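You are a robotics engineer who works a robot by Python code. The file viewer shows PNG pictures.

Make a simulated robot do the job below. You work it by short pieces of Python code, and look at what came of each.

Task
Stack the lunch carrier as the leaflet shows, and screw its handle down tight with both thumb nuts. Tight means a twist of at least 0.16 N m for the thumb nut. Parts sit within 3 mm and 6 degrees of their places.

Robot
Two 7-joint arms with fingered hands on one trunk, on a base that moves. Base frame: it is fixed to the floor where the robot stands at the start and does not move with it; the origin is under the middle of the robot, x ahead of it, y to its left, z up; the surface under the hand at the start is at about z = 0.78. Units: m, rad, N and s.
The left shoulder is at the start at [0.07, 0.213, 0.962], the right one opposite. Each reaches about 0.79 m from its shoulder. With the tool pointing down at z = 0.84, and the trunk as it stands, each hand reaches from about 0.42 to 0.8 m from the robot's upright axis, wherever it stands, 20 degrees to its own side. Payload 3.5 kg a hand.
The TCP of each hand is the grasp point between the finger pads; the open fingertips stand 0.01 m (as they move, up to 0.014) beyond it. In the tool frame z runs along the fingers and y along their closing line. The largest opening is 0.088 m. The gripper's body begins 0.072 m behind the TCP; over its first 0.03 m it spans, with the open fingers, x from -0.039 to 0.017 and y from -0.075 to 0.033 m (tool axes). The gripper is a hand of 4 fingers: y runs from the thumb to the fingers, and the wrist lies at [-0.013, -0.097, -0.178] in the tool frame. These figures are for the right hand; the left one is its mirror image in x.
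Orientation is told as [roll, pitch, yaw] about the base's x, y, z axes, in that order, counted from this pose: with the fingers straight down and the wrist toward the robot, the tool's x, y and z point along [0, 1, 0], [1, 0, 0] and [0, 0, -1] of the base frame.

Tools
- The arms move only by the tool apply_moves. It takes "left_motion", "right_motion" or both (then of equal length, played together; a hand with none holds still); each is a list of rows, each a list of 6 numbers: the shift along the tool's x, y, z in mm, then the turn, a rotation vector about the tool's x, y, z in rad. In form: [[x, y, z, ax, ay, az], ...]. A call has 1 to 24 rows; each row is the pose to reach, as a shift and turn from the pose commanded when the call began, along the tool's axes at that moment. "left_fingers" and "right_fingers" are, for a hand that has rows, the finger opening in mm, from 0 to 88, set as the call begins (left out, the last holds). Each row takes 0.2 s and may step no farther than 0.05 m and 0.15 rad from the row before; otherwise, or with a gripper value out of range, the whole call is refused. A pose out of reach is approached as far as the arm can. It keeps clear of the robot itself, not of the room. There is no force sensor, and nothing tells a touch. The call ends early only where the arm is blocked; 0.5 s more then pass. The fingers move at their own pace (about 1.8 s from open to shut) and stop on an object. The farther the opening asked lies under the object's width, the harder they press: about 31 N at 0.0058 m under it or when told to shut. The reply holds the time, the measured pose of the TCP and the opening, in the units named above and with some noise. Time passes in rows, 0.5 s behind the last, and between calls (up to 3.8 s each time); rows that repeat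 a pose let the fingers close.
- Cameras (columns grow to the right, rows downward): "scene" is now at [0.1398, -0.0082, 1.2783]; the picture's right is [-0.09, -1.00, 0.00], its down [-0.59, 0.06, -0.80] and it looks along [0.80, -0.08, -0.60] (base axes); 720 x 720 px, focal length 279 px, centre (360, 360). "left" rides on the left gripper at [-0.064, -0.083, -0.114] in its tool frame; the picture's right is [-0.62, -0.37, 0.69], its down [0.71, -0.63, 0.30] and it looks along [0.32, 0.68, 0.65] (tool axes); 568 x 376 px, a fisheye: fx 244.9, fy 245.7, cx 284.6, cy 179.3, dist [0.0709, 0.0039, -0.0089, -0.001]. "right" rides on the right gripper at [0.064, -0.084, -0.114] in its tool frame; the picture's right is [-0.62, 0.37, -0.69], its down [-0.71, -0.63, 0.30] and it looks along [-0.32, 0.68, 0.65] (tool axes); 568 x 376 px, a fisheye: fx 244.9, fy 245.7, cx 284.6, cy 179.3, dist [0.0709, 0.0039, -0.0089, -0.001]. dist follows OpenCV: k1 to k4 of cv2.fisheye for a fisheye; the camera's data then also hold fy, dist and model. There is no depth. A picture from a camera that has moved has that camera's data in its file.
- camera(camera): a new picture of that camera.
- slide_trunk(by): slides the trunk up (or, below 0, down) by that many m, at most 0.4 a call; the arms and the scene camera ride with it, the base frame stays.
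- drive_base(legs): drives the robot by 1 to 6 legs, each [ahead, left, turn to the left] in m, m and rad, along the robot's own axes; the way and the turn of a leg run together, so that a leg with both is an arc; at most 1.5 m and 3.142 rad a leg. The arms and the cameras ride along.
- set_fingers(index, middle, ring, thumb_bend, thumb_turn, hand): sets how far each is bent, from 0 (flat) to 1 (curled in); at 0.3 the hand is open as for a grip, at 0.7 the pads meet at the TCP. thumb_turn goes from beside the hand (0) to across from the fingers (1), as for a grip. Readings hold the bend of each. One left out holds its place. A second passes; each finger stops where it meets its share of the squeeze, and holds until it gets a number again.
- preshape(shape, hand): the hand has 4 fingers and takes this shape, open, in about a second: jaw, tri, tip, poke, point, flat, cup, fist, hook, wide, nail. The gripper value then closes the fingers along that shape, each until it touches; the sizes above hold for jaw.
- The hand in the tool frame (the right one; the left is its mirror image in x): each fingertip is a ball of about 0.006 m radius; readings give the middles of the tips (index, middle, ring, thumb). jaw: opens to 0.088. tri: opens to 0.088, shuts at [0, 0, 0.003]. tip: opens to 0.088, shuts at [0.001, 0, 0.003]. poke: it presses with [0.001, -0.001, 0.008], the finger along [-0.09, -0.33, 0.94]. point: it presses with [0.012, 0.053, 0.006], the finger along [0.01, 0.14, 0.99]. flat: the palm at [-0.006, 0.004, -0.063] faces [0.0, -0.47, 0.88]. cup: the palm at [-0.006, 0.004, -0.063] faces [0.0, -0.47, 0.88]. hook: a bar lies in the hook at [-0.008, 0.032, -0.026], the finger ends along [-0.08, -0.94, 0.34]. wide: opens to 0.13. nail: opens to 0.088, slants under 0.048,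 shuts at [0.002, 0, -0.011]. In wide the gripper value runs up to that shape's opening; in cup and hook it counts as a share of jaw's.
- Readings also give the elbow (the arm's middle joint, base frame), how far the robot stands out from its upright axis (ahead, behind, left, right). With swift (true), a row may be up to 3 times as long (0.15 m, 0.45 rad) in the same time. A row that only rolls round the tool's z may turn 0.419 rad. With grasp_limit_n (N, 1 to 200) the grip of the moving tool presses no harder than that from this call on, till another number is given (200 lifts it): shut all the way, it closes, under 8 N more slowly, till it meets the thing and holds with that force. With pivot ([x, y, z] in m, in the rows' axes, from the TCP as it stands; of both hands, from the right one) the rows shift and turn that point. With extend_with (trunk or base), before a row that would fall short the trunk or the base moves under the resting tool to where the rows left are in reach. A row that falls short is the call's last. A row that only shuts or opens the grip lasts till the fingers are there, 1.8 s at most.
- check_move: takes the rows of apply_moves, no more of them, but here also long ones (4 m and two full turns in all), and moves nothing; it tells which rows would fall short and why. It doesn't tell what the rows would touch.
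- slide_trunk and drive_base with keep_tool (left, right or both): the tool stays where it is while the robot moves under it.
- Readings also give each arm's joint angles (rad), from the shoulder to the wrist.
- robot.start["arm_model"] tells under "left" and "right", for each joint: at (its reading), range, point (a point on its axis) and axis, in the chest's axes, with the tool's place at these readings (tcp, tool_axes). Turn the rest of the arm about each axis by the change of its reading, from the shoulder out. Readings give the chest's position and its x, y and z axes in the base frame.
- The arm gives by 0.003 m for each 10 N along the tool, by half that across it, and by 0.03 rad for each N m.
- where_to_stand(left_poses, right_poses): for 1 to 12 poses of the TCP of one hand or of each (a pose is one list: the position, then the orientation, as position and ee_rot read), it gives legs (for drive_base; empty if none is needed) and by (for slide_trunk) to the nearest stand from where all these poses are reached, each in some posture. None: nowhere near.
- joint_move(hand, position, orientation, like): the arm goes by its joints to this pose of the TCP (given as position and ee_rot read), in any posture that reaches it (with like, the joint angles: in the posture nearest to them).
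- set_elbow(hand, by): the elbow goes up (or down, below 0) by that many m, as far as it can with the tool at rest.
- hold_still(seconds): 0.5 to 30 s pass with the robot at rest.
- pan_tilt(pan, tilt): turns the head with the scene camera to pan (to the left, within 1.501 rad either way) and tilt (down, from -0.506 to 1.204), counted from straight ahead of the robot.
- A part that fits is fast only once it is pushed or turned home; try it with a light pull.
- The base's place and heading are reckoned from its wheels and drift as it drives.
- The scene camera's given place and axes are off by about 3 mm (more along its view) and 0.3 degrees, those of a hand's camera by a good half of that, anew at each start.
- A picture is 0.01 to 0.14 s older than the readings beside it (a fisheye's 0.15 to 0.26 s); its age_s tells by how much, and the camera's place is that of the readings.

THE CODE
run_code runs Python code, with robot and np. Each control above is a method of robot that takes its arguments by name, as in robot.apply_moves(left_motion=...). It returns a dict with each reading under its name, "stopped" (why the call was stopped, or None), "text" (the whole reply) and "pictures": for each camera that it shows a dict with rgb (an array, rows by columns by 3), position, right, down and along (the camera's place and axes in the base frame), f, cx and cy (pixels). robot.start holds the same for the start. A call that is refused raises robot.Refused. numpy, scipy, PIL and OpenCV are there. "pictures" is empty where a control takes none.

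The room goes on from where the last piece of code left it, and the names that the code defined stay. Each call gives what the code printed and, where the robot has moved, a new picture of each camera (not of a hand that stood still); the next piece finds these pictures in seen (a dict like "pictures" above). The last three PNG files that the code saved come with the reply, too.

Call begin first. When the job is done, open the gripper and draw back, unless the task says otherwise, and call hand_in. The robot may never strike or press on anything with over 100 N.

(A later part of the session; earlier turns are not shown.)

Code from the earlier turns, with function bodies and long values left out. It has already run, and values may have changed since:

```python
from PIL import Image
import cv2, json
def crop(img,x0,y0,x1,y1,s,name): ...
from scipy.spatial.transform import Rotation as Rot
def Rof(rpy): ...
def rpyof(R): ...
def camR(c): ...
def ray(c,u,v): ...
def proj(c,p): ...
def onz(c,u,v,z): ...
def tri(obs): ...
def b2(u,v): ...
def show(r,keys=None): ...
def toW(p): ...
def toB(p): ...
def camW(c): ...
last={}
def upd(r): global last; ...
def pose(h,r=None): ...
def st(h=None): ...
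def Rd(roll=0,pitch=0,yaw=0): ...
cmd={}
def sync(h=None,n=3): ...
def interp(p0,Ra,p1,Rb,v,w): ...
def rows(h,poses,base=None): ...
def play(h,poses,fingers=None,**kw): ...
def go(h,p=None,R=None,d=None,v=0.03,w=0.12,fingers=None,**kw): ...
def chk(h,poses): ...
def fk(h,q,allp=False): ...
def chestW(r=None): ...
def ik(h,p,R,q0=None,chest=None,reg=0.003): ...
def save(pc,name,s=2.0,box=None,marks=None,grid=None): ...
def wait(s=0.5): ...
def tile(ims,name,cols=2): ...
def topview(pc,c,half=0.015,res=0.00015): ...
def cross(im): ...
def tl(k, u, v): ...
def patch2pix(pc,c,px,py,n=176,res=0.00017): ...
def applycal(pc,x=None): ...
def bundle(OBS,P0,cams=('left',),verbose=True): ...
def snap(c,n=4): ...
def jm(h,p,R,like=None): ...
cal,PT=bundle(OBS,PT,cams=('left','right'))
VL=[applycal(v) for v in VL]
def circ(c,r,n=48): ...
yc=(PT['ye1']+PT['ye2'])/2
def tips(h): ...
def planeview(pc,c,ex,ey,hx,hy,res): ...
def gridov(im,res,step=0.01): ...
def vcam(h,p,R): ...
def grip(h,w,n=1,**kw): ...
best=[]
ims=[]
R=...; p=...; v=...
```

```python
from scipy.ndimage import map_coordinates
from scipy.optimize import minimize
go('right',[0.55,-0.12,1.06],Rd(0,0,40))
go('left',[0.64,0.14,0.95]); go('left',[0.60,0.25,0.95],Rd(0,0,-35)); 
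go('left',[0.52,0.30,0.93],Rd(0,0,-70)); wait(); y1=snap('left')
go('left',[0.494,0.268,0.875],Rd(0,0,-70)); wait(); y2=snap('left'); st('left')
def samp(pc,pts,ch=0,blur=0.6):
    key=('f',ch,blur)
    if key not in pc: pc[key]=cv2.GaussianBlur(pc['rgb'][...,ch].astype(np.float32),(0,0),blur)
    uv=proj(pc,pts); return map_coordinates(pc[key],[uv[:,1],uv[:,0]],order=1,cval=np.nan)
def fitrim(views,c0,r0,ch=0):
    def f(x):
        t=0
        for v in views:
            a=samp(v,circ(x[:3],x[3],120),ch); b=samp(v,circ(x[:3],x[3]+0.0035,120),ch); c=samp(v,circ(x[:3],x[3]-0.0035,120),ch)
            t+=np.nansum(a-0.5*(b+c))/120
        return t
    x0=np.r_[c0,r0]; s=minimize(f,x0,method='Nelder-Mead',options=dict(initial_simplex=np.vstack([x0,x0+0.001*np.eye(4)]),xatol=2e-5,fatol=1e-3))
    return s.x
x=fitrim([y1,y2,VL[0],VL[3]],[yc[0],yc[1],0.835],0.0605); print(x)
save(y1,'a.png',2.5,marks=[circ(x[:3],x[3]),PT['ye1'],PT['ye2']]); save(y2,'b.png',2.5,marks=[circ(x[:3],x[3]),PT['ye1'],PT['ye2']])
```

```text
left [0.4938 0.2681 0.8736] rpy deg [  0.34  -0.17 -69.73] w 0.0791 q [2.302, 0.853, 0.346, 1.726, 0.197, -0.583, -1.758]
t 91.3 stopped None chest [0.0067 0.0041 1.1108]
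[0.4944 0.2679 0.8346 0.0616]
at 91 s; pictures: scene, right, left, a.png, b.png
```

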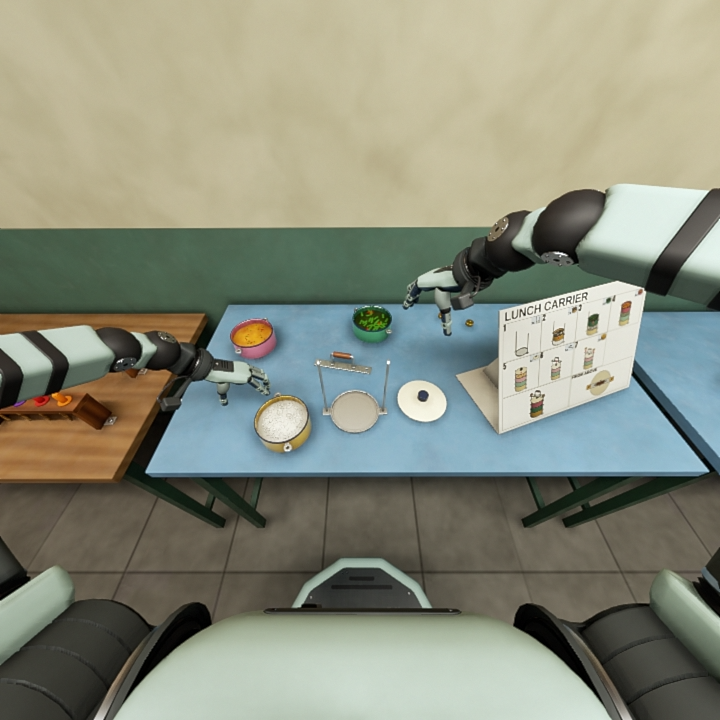

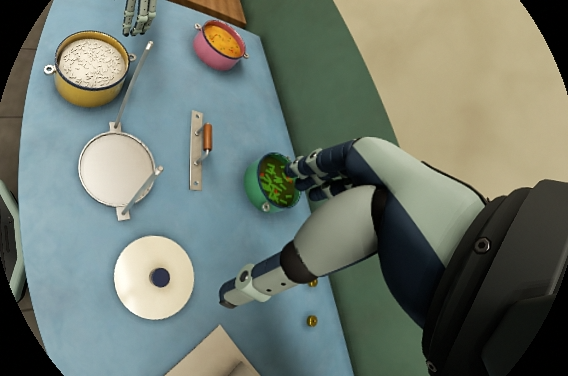

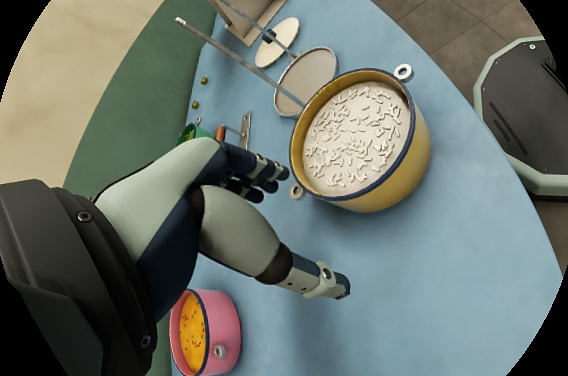

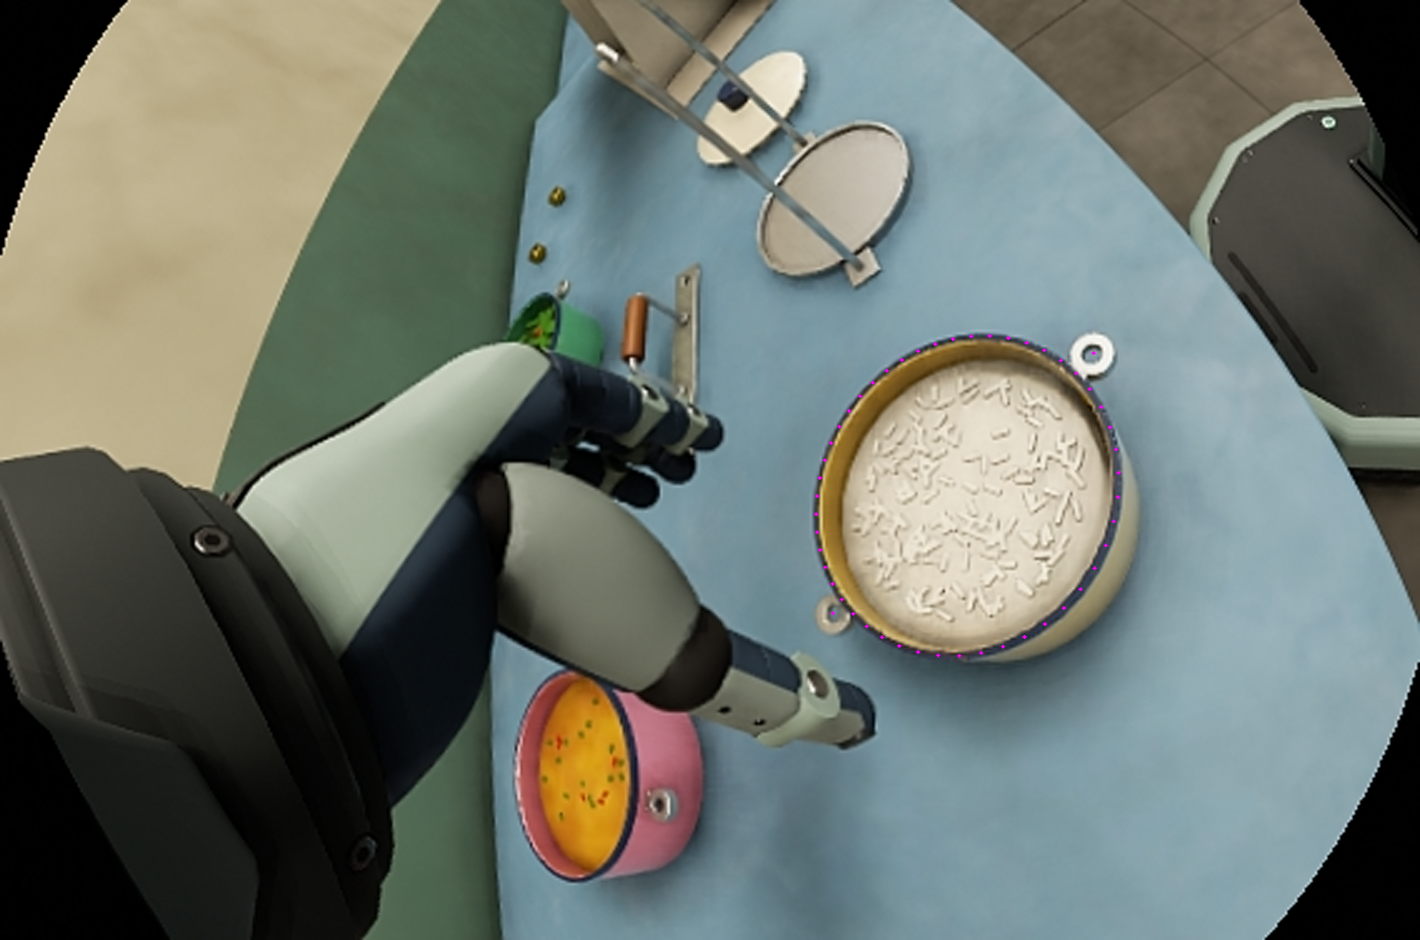

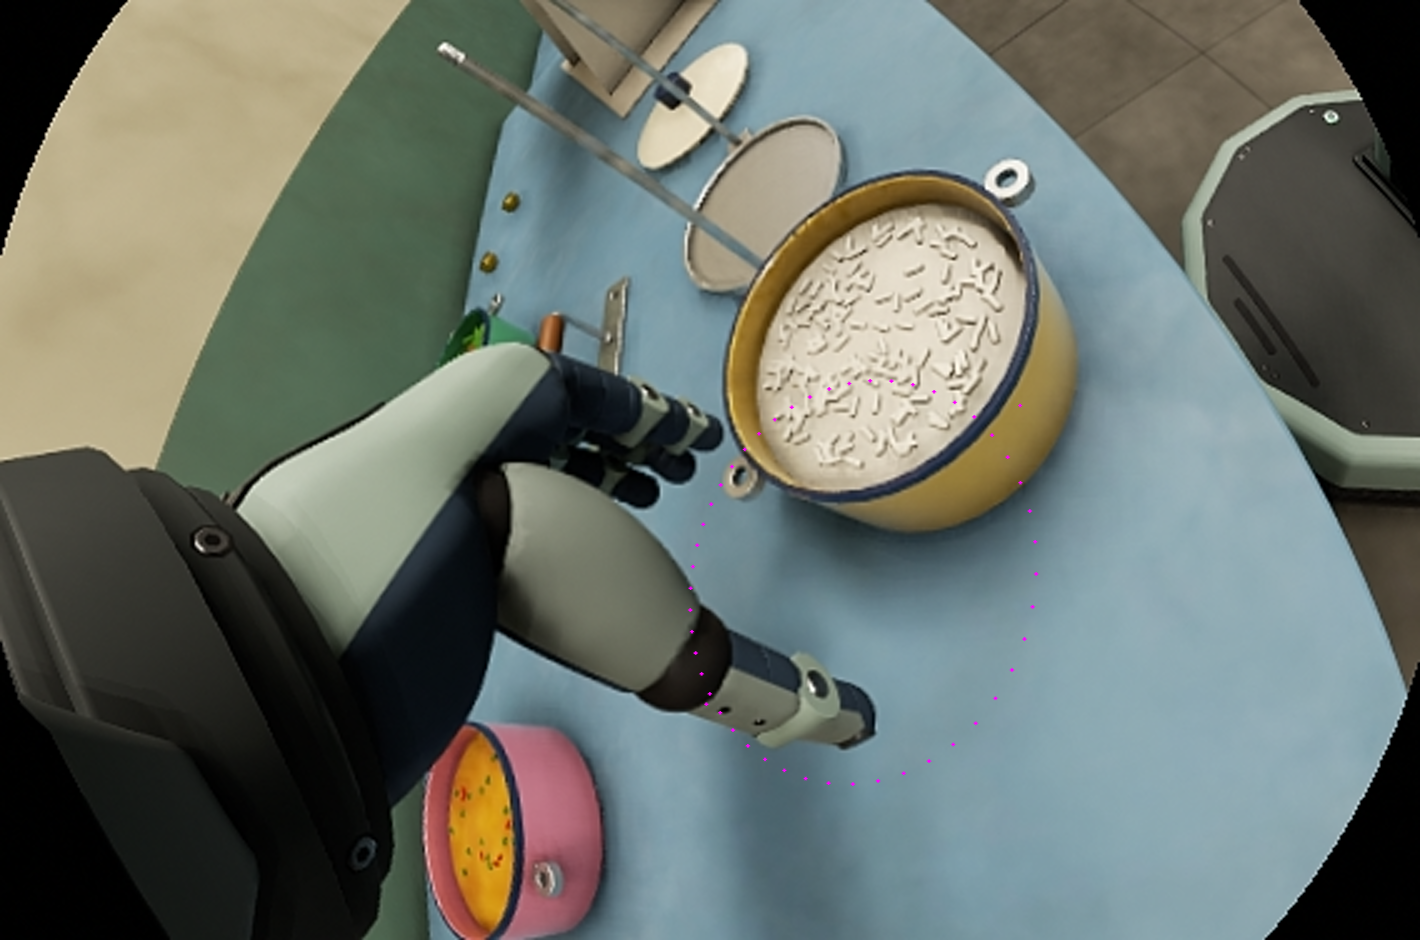

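```python
wait(1.0); y3=snap('left'); r3=snap('right'); s3=snap('scene')
def up(u,v,s=2.5): return ((u+0.5)/s-0.5,(v+0.5)/s-0.5)
e1=onz(y3,*up(1009,178),0.8256); e2=onz(y3,*up(740,478),0.8256); print(e1,e2,np.linalg.norm(e1-e2),np.degrees(np.arctan2(*(e2-e1)[1::-1])))
print(tri([(y3,*up(1009,178)),(r3,49,69.5)]))
c=(e1+e2)/2
x=fitrim([y3,r3],[c[0],c[1],0.8346],0.0615); print(x)
print('img diff y2/y3',np.abs(y2['rgb'].astype(int)-y3['rgb']).mean())
save(y3,'a.png',2,marks=[circ(x[:3],x[3]),e1,e2]+[PT[k] for k in ('h1','h2','tipL','tipR','knob','ge1')]); save(r3,'b.png',2,marks=[circ(x[:3],x[3]),e1,e2]+[PT[k] for k in ('h1','h2','tipL','tipR','knob','ge1')])
st()
```

```text
[0.3919 0.1671 0.8256] [0.5292 0.2149 0.8256] 0.14533089820905945 19.17995027696302
(array([0.3932, 0.1655, 0.8238]), [[-1.2, 1.0], [-0.9, -0.1]])
[0.4617 0.1897 0.8342 0.0619]
img diff y2/y3 2.6465512935770654
left [0.4938 0.2681 0.8736] rpy deg [  0.34  -0.17 -69.73] w 0.0791 q [2.302, 0.853, 0.346, 1.726, 0.199, -0.585, -1.758]
right [ 0.5437 -0.118   1.064 ] rpy deg [ 0.11 -0.11 38.79] w 0.0878 q [2.545, 0.529, 0.75, 1.73, 0.553, -0.424, -0.867]
t 92.3 stopped None chest [0.0068 0.004  1.1108]
at 92 s; pictures: scene, a.png, b.png
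```

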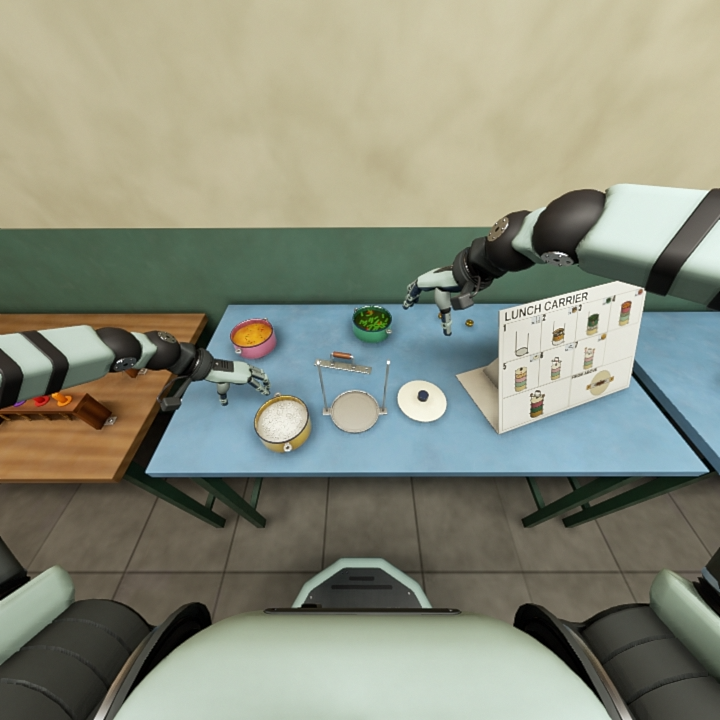

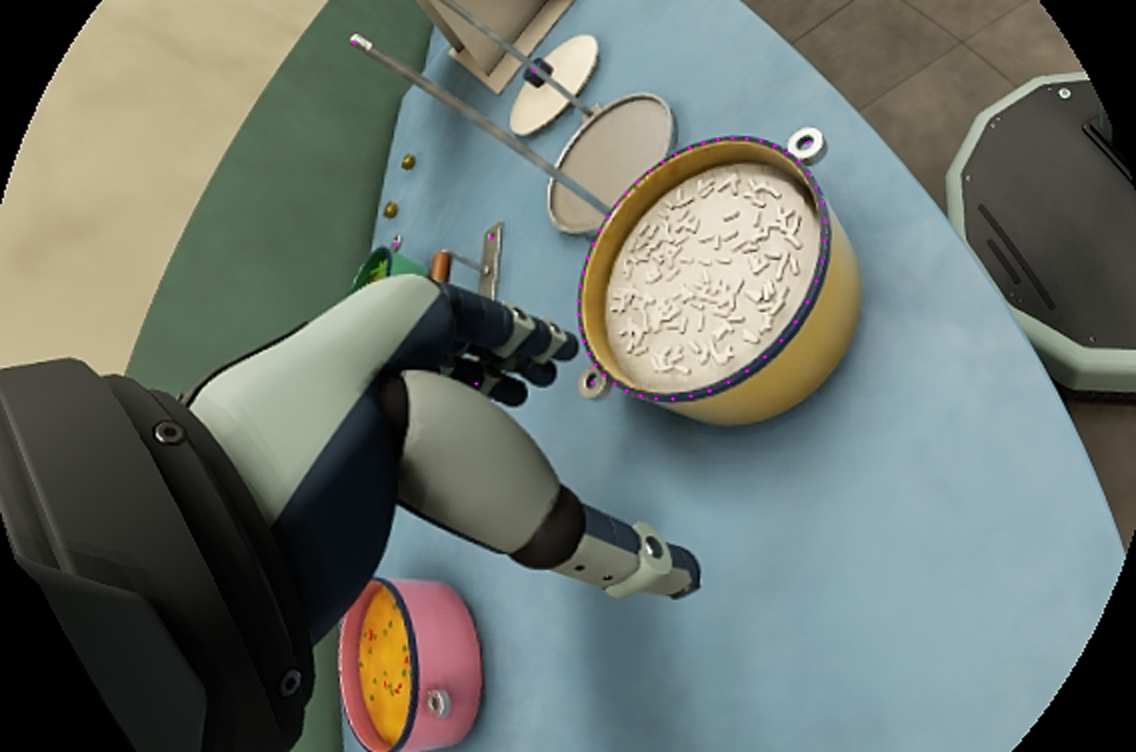

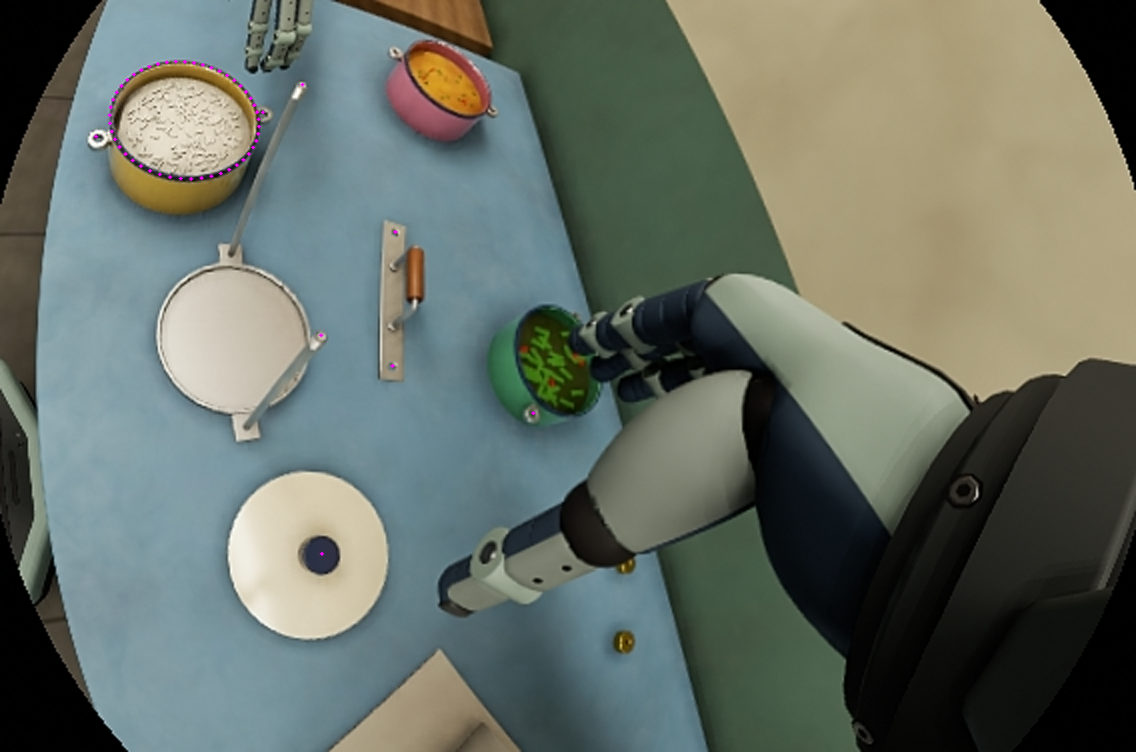

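```python
def err(h,p,R):
    pm,Rm=pose(h); return np.array(p)-pm, Rot.from_matrix(R@Rm.T).as_rotvec()
def fine(h,p,R,n=3,tol=0.0003,tola=0.003,verbose=True):
    for i in range(n):
        e,a=err(h,p,R)
        if np.linalg.norm(e)<tol and np.linalg.norm(a)<tola: break
        if np.linalg.norm(e)>0.012: raise RuntimeError('too far off %s'%e)
        play(h,[(cmd[h][0]+e,Rot.from_rotvec(a).as_matrix()@cmd[h][1])]*2)
    e,a=err(h,p,R)
    if verbose: print('fine',h,'err mm',(e*1000).round(2),'deg',np.degrees(a).round(2),'bias mm',((cmd[h][0]-p)*1000).round(1))
def goto(h,p,R=None,**kw):
    R=cmd[h][1] if R is None else R; p=np.array(p,float)
    go(h,p,R,**kw); fine(h,p,R)
yc=np.array([0.4613,0.1903,0.8345]); Rg=Rd(0,0,-70.5); CT=np.array([0.0045,-0.001,0])
pg=yc-Rg@CT
go('left',d=[0,0,0.01],fingers=86)
goto('left',[pg[0],pg[1],0.875],Rg,v=0.015)
wait(); y4=snap('left'); r4=snap('right')
x=fitrim([y4,r4],yc,0.0617); print(x); print(last['left_width'],last['left_fingertips'])
save(y4,'a.png',2,marks=[circ(x[:3],x[3]),tips('left')]);
```

```text
fine left err mm [ 1.08 -0.43  0.8 ] deg [-0.47 -0.05 -0.25] bias mm [-0.8 -0.7  2.8]
[0.463  0.1904 0.8339 0.0619]
0.0875 [[-0.0045, 0.0482, 0.0031], [0.0087, 0.0487, 0.0034], [0.023, 0.0503, -0.0009], [-0.0007, -0.0499, 0.0015]]
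at 97 s; pictures: scene, left, a.png
```

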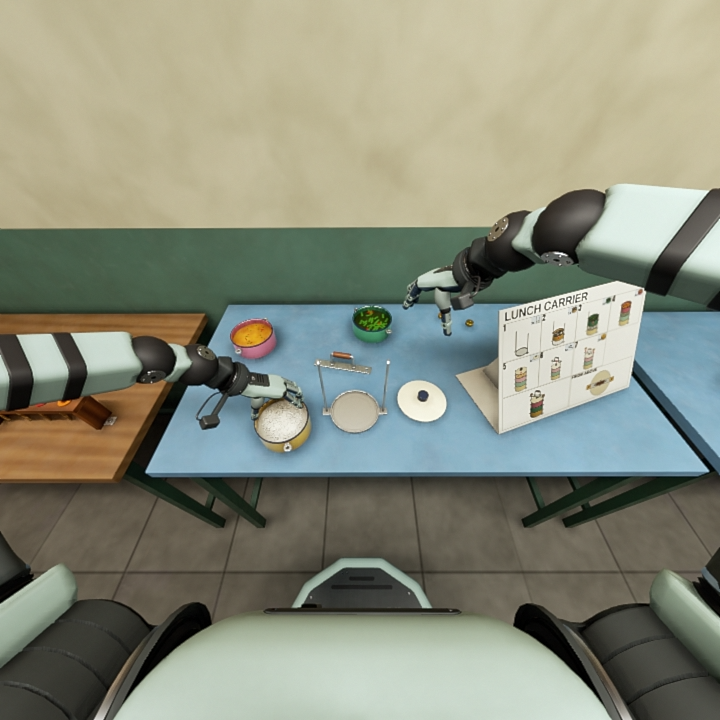

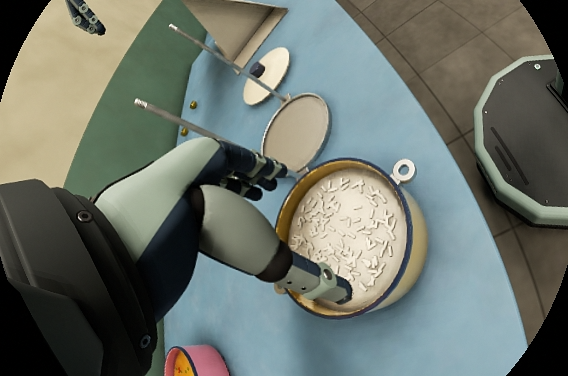

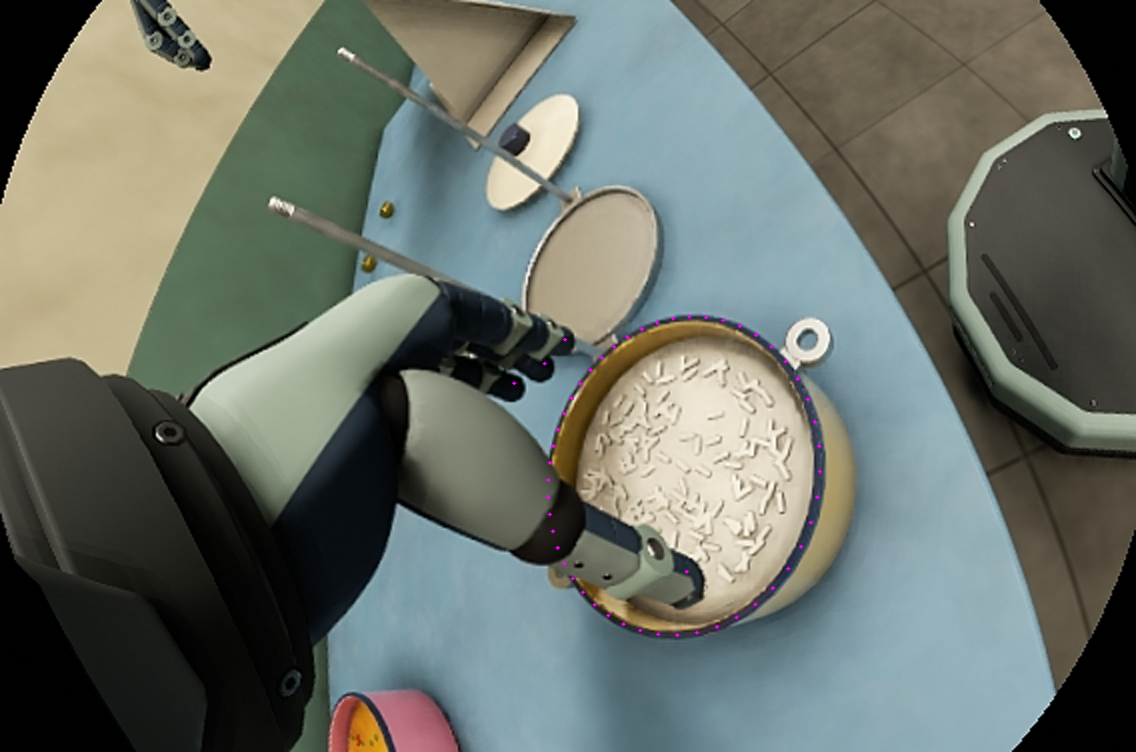

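```python
def rel(h):
    p,R=pose(h); return ((p-cmd[h][0])*1000).round(1), np.degrees(Rot.from_matrix(R@cmd[h][1].T).as_rotvec()).round(2)
p0=pose('left')[0]; c0=cmd['left'][0].copy()
for d in [(0,0,0),(0,0,0),(.5,0,0),(.5,0,0),(.5,0,0),(.5,0,0),(-.5,0,0),(-.5,0,0),(-.5,0,0),(-.5,0,0),(0,1,0),(0,1,0),(0,-1,0),(0,-1,0),(0,0,1),(0,0,1),(0,0,-1),(0,0,-1)]:
    go('left',d=np.array(d)/1000); a=pose('left')[0]; wait(); 
    print(d,'cmd',((cmd['left'][0]-c0)*1000).round(1),'meas',((a-p0)*1000).round(1),((pose('left')[0]-p0)*1000).round(1),rel('left')[1],last['time'],(chestW()[0]*1000).round(1))
```

```text
(0, 0, 0) cmd [0. 0. 0.] meas [0. 0. 0.] [0. 0. 0.] [ 0.42 -0.15  0.22] 97.6 [   6.7    3.7 1110.9]
(0, 0, 0) cmd [0. 0. 0.] meas [0. 0. 0.] [0. 0. 0.] [ 0.42 -0.15  0.22] 98.4 [   6.7    3.7 1110.9]
(0.5, 0, 0) cmd [0.5 0.  0. ] meas [0. 0. 0.] [0. 0. 0.] [ 0.42 -0.15  0.22] 99.2 [   6.7    3.7 1110.9]
(0.5, 0, 0) cmd [1. 0. 0.] meas [2.  0.2 1.3] [2.1 0.1 1.3] [ 0.42 -0.15  0.22] 100.2 [   6.7    3.7 1110.9]
(0.5, 0, 0) cmd [1.5 0.  0. ] meas [2.1 0.1 1.3] [2.1 0.1 1.3] [ 0.42 -0.15  0.22] 101.0 [   6.7    3.7 1110.9]
(0.5, 0, 0) cmd [2. 0. 0.] meas [ 2.6 -0.4  0.4] [ 2.7 -0.5  0.4] [ 0.42 -0.15  0.22] 101.9 [   6.7    3.7 1110.9]
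(-0.5, 0, 0) cmd [1.5 0.  0. ] meas [ 2.8 -0.4  0.4] [ 2.8 -0.4  0.4] [ 0.42 -0.15  0.22] 102.7 [   6.7    3.7 1110.9]
(-0.5, 0, 0) cmd [1. 0. 0.] meas [ 2.7 -0.3  0.4] [ 2.7 -0.3  0.4] [ 0.42 -0.15  0.22] 103.5 [   6.7    3.7 1110.9]
(-0.5, 0, 0) cmd [0.5 0.  0. ] meas [ 1.8 -1.4  1.4] [ 1.8 -1.4  1.4] [ 0.42 -0.15  0.22] 104.4 [   6.7    3.7 1110.9]
(-0.5, 0, 0) cmd [0. 0. 0.] meas [ 1.7 -1.3  1.4] [ 1.6 -1.3  1.4] [ 0.42 -0.15  0.22] 105.2 [   6.7    3.7 1110.9]
(0, 1, 0) cmd [0. 1. 0.] meas [ 1.4 -0.9  0.9] [ 1.4 -0.4  1. ] [ 0.42 -0.15  0.22] 106.4 [   6.7    3.8 1110.9]
(0, 1, 0) cmd [0. 2. 0.] meas [0.4 2.5 1.6] [0.3 2.5 1.6] [ 0.42 -0.15  0.22] 107.4 [   6.7    3.7 1110.9]
(0, -1, 0) cmd [0. 1. 0.] meas [1.5 0.1 1.9] [1.4 0.3 2.1] [ 0.44 -0.21  0.22] 108.6 [   6.7    3.7 1110.9]
(0, -1, 0) cmd [0. 0. 0.] meas [0.6 0.2 1.5] [0.5 0.1 1.5] [ 0.44 -0.21  0.22] 109.7 [   6.7    3.7 1110.9]
(0, 0, 1) cmd [0. 0. 1.] meas [0.5 0.1 1.5] [0.5 0.1 1.5] [ 0.44 -0.21  0.22] 110.4 [   6.7    3.7 1110.9]
(0, 0, 1) cmd [0. 0. 2.] meas [ 1.3 -0.1  2.6] [ 1.3 -0.1  2.5] [ 0.44 -0.21  0.22] 111.3 [   6.7    3.7 1110.9]
(0, 0, -1) cmd [0. 0. 1.] meas [ 1.1 -0.9  1.8] [ 1.2 -1.   1.9] [ 0.44 -0.21  0.22] 112.2 [   6.7    3.7 1110.9]
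(0, 0, -1) cmd [0. 0. 0.] meas [ 0.7 -0.7 -0.1] [ 0.8 -0.7  0. ] [ 0.44 -0.21  0.22] 113.2 [   6.7    3.7 1110.9]
at 113 s; pictures: scene
```

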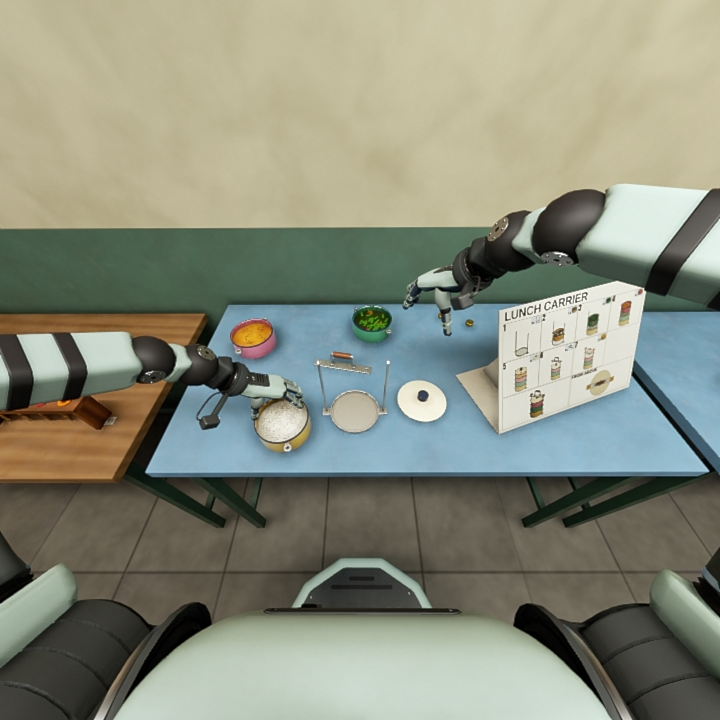

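```python
def fine(h,p,R,n=6,tol=0.0006,tola=0.006,g=0.7,verbose=True,wz=1.0):
    p=np.array(p,float)
    for i in range(n):
        e,a=err(h,p,R)
        if np.linalg.norm(e*[1,1,wz])<tol and np.linalg.norm(a)<tola: break
        if np.linalg.norm(e)>0.012: raise RuntimeError('too far off %s'%e)
        play(h,[(cmd[h][0]+g*e,Rot.from_rotvec(a*(g if np.linalg.norm(a)>tola*0.7 else 0)).as_matrix()@cmd[h][1])]*2)
    e,a=err(h,p,R)
    if verbose: print('fine',h,i,'err mm',(e*1000).round(2),'deg',np.degrees(a).round(2),'bias mm',((cmd[h][0]-p)*1000).round(1))
yc=np.array([0.4622,0.1903,0.8345]); CT=np.array([0.0045,0.0005,0]); pg=yc-Rg@CT
grip('left',78)
go('left',d=[0,0,-0.025],v=0.01); fine('left',[pg[0],pg[1],0.85],Rg)
go('left',d=[0,0,-0.017],v=0.005); fine('left',[pg[0],pg[1],0.8325],Rg,n=3)
wait(); y5=snap('left'); r5=snap('right'); print(last['left_width'],last['left_fingertips'], tips('left'))
x=fitrim([y5,r5],yc,0.0617); print(x)
save(y5,'a.png',4,box=(220,90,450,340),marks=[circ(yc,0.0617),tips('left')]); save(r5,'b.png',7,box=(30,0,170,120),marks=[circ(yc,0.0617),tips('left')])
```

```text
fine left 5 err mm [ 1.15 -0.62  0.6 ] deg [ 0.24 -0.16  0.2 ] bias mm [-1.4 -0.9  2.2]
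fine left 2 err mm [-0.45 -0.07 -0.2 ] deg [-0.15  0.07  0.2 ] bias mm [-1.3 -0.7  2.2]
0.0754 [[-0.0052, 0.0452, 0.0026], [0.0093, 0.0443, 0.0031], [0.0231, 0.0458, -0.0003], [0.0009, -0.0444, 0.0023]] [[0.4684 0.145  0.8302]
 [0.4818 0.1507 0.8297]
 [0.4953 0.1538 0.8332]
 [0.4445 0.2316 0.8307]]
[0.4624 0.19   0.8342 0.0617]
at 122 s; pictures: scene, left, a.png, b.png
```

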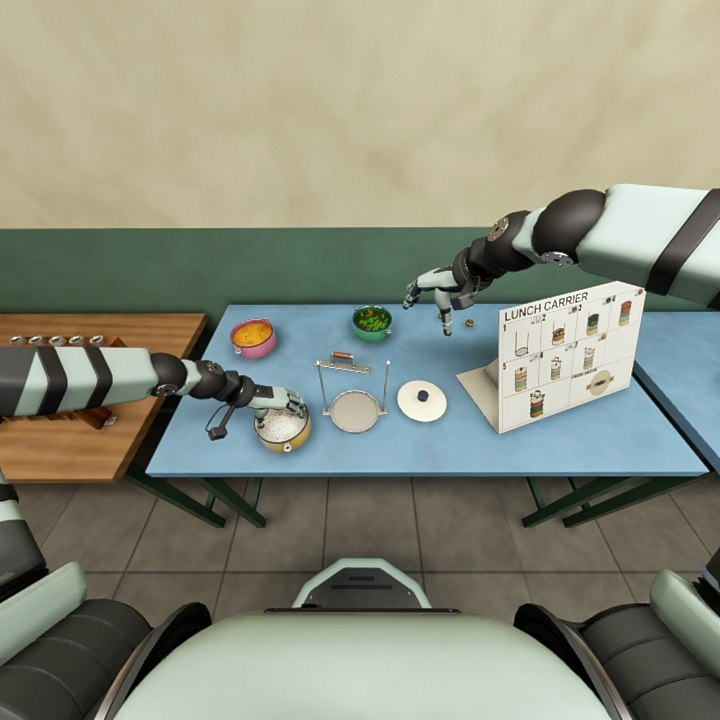

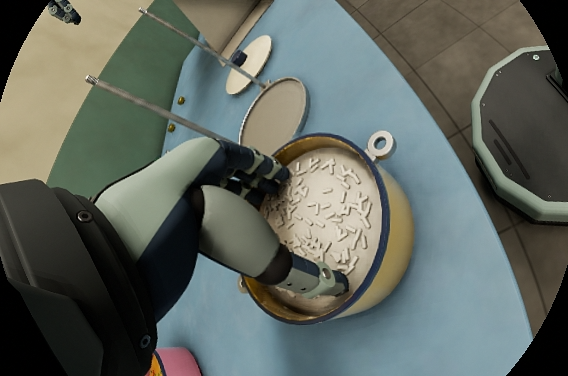

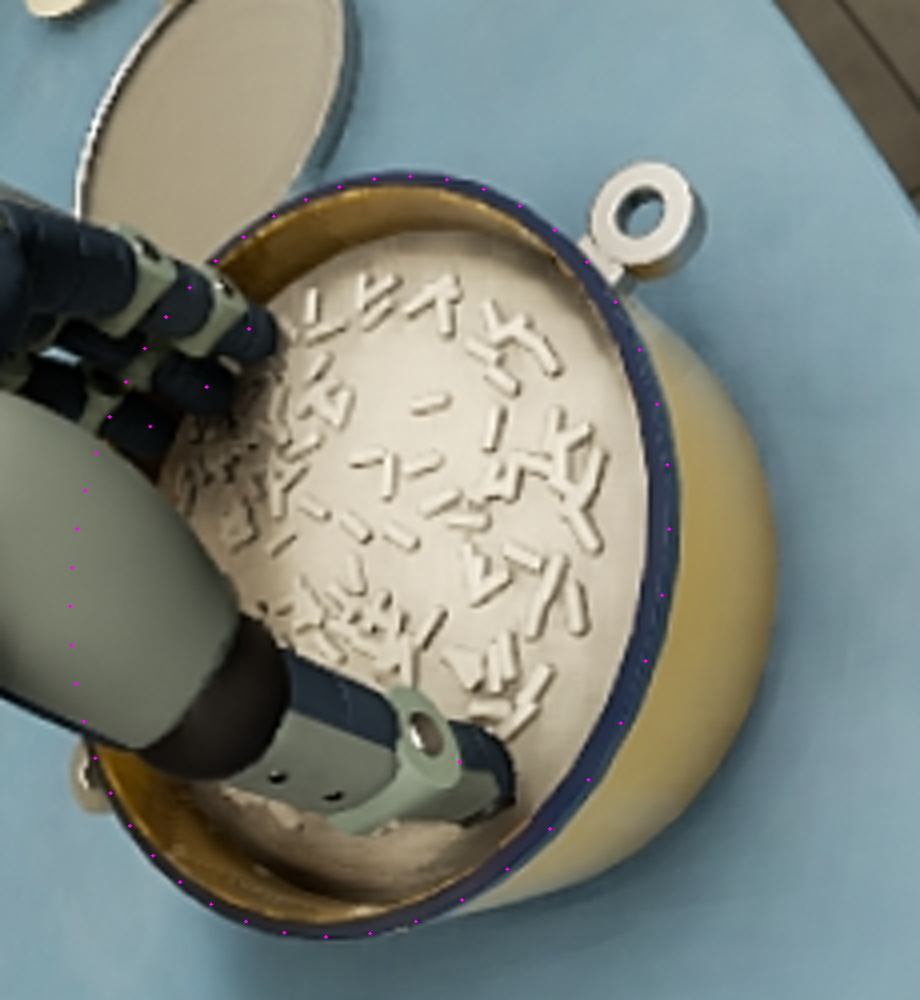

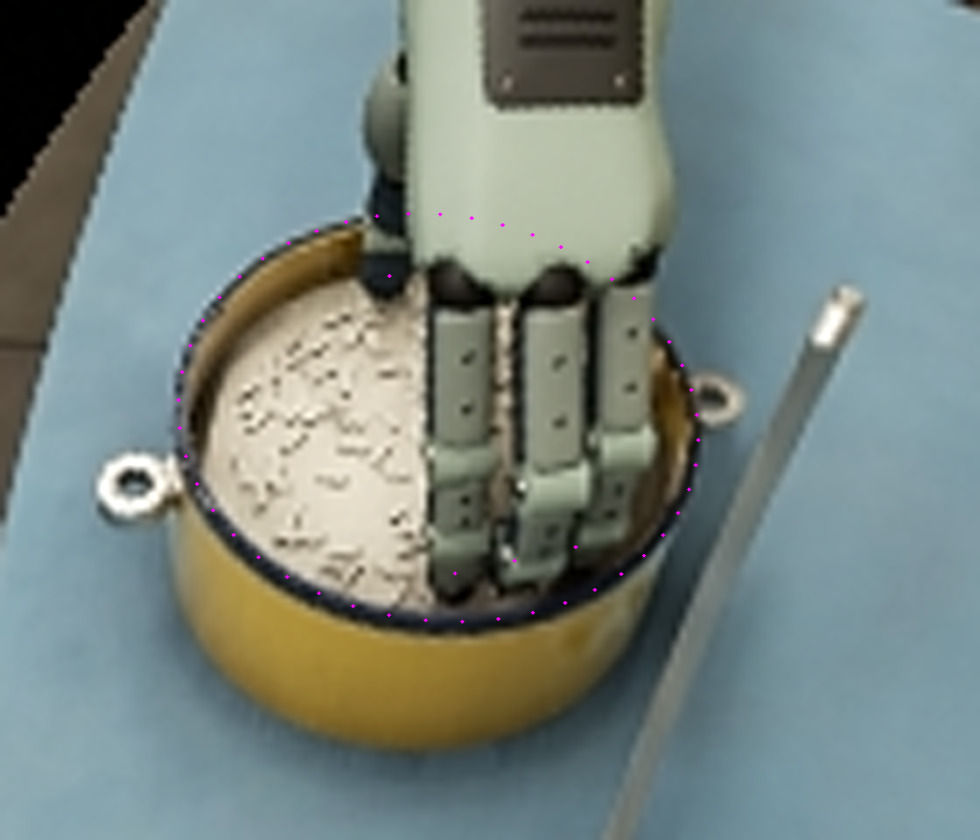

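```python
grip('left',85); go('left',d=[0,0,-0.003],v=0.003); print(pose('left')[0],rel('left'))
for w in (90,95,100,105):
    grip('left',w,2); wait(); print(w,last['left_width'],last['left_bend'],last['left_fingertips'],rel('left'))
y6=snap('left'); r6=snap('right')
x=fitrim([y6,r6],yc,0.0617); print(x)
save(y6,'a.png',4,box=(220,90,450,340),marks=[circ(yc,0.0617),tips('left')]); save(r6,'b.png',7,box=(30,0,170,120),marks=[circ(yc,0.0617),tips('left')])
```

```text
[0.458  0.1896 0.8312] (array([ 1.5,  1. , -0.5]), array([-0.03, -0.48,  0.1 ]))
90 0.0911 [0.29, 0.29, 0.3, 0.36, 0.97] [[-0.0051, 0.0496, 0.0022], [0.0085, 0.052, 0.0028], [0.0228, 0.0499, 0.0003], [0.0002, -0.0506, 0.0008]] (array([ 2.9,  0. , -1.1]), array([ 0.08, -0.44,  0.1 ]))
95 0.0883 [0.29, 0.28, 0.29, 0.33, 1.0] [[-0.0051, 0.0496, 0.0022], [0.0093, 0.0537, 0.0014], [0.0228, 0.0523, -0.0012], [0.0026, -0.0507, 0.0012]] (array([ 2.3,  0.7, -1.7]), array([ 0.17, -0.35,  0.04]))
100 0.0998 [0.28, 0.27, 0.28, 0.38, 0.98] [[-0.0054, 0.0537, -0.0006], [0.0089, 0.0562, 0.0005], [0.0219, 0.0529, -0.0028], [0.0002, -0.0489, -0.0005]] (array([ 0.9,  0.6, -1.4]), array([ 0.08, -0.44,  0.1 ]))
105 0.0994 [0.32, 0.28, 0.24, 0.38, 0.98] [[-0.0048, 0.0492, 0.0002], [0.0088, 0.0535, -0.0003], [0.0233, 0.0583, -0.0052], [0.0007, -0.0438, 0.002]] (array([ 1.3,  0.9, -2. ]), array([ 0.28, -0.31,  0.16]))
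[0.4595 0.1884 0.8329 0.0642]
at 131 s; pictures: scene, left, a.png, b.png
```

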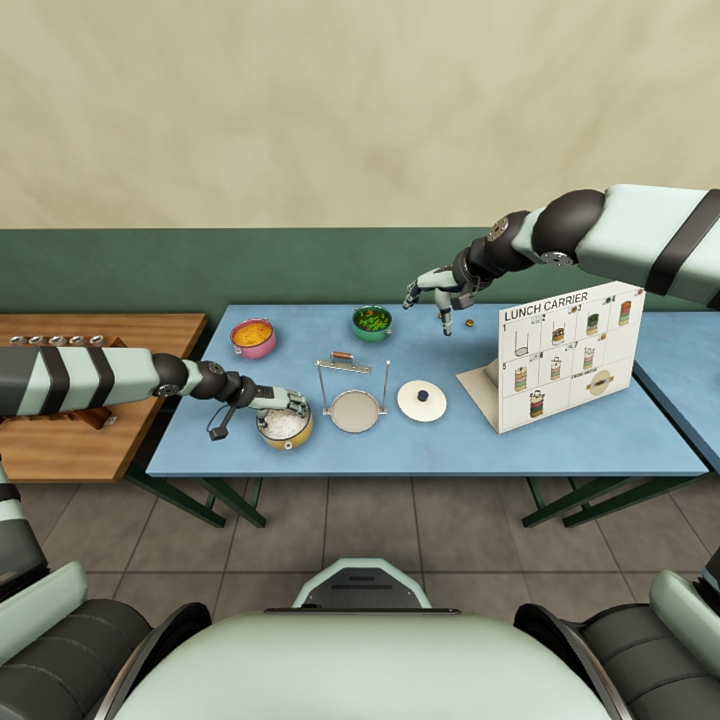

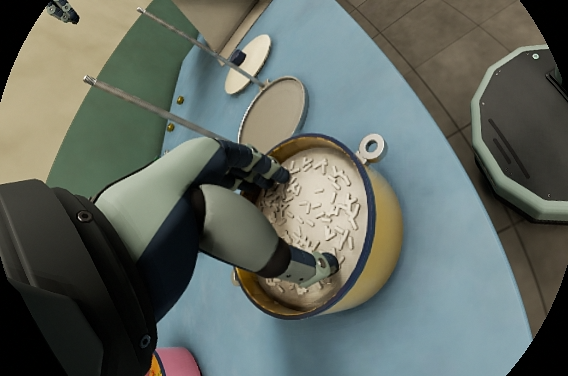

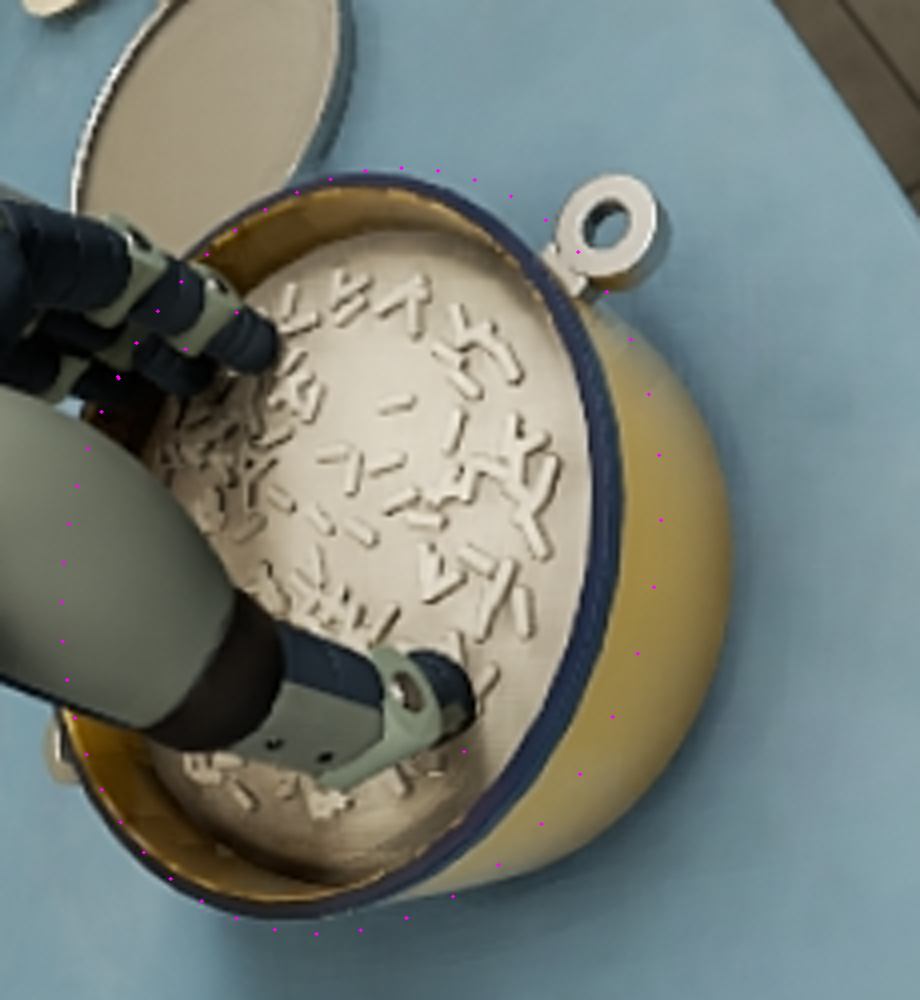

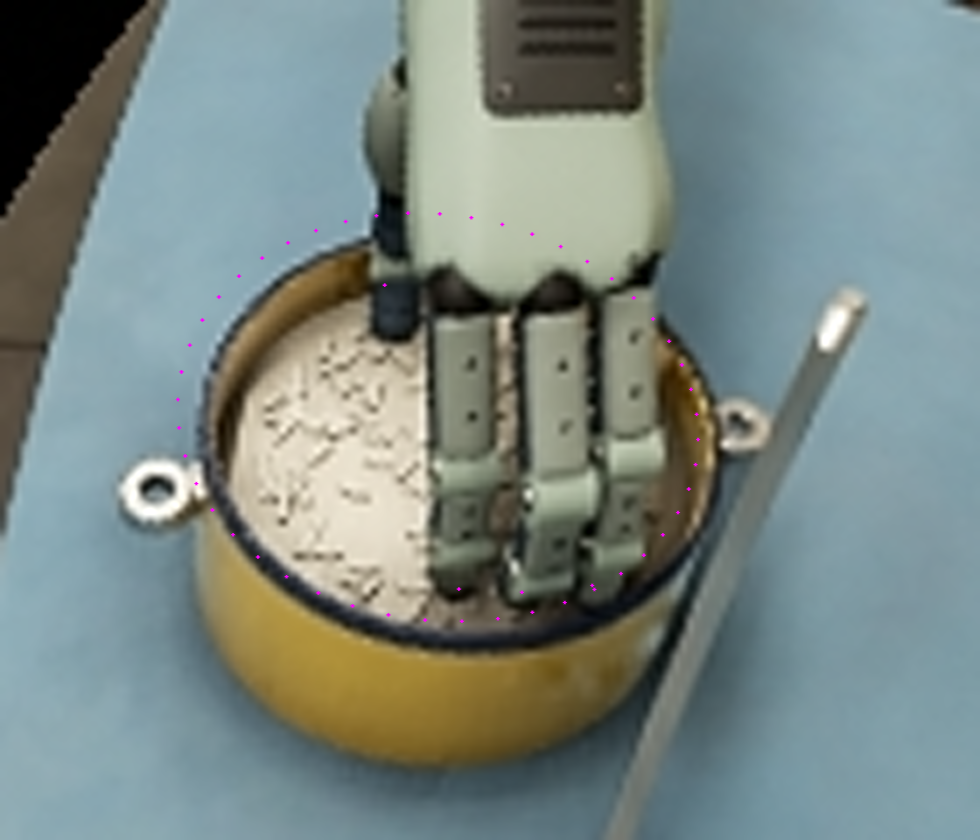

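```python
def fs(h): print('w',last[h+'_width'],last[h+'_bend'],(np.array(last[h+'_fingertips'])*1000).round(1).tolist(),'z',pose(h)[0].round(4),rel(h))
wait(1); fs('left')
ims=[]
for k in range(2):
    go('left',d=[0,0,0.0015]); wait(); fs('left')
    y6=snap('left'); r6=snap('right')
    ims+= [save(y6,None,2.8,box=(220,90,450,340),marks=[tips('left')]), save(r6,None,5,box=(30,0,170,120),marks=[tips('left')])]
tile(ims,'a.png',2)
```

```text
w 0.0932 [0.27, 0.27, 0.28, 0.22, 0.98] [[-3.0, 55.3, -0.3], [8.7, 54.6, -0.7], [22.0, 54.1, -3.4], [4.6, -50.3, 0.5]] z [0.4587 0.1884 0.8302] (array([ 2.2, -0.1, -1.5]), array([-0.37, -0.54, -0.07]))
w 0.0942 [0.25, 0.25, 0.24, 0.32, 1.0] [[-4.3, 57.8, -1.9], [8.2, 58.3, -1.9], [22.2, 58.5, -4.0], [8.4, -47.2, 1.4]] z [0.4578 0.189  0.8302] (array([ 1.2,  0.4, -3. ]), array([ 0.06, -0.39,  0.04]))
w 0.0964 [0.24, 0.23, 0.24, 0.32, 0.86] [[-6.3, 58.6, -4.1], [10.0, 60.3, -2.2], [24.3, 57.2, -4.9], [-1.5, -46.8, 1.2]] z [0.4579 0.1892 0.8326] (array([ 1.4,  0.6, -2.1]), array([ 0.1 , -0.49, -0.13]))
at 139 s; pictures: scene, left, a.png
```

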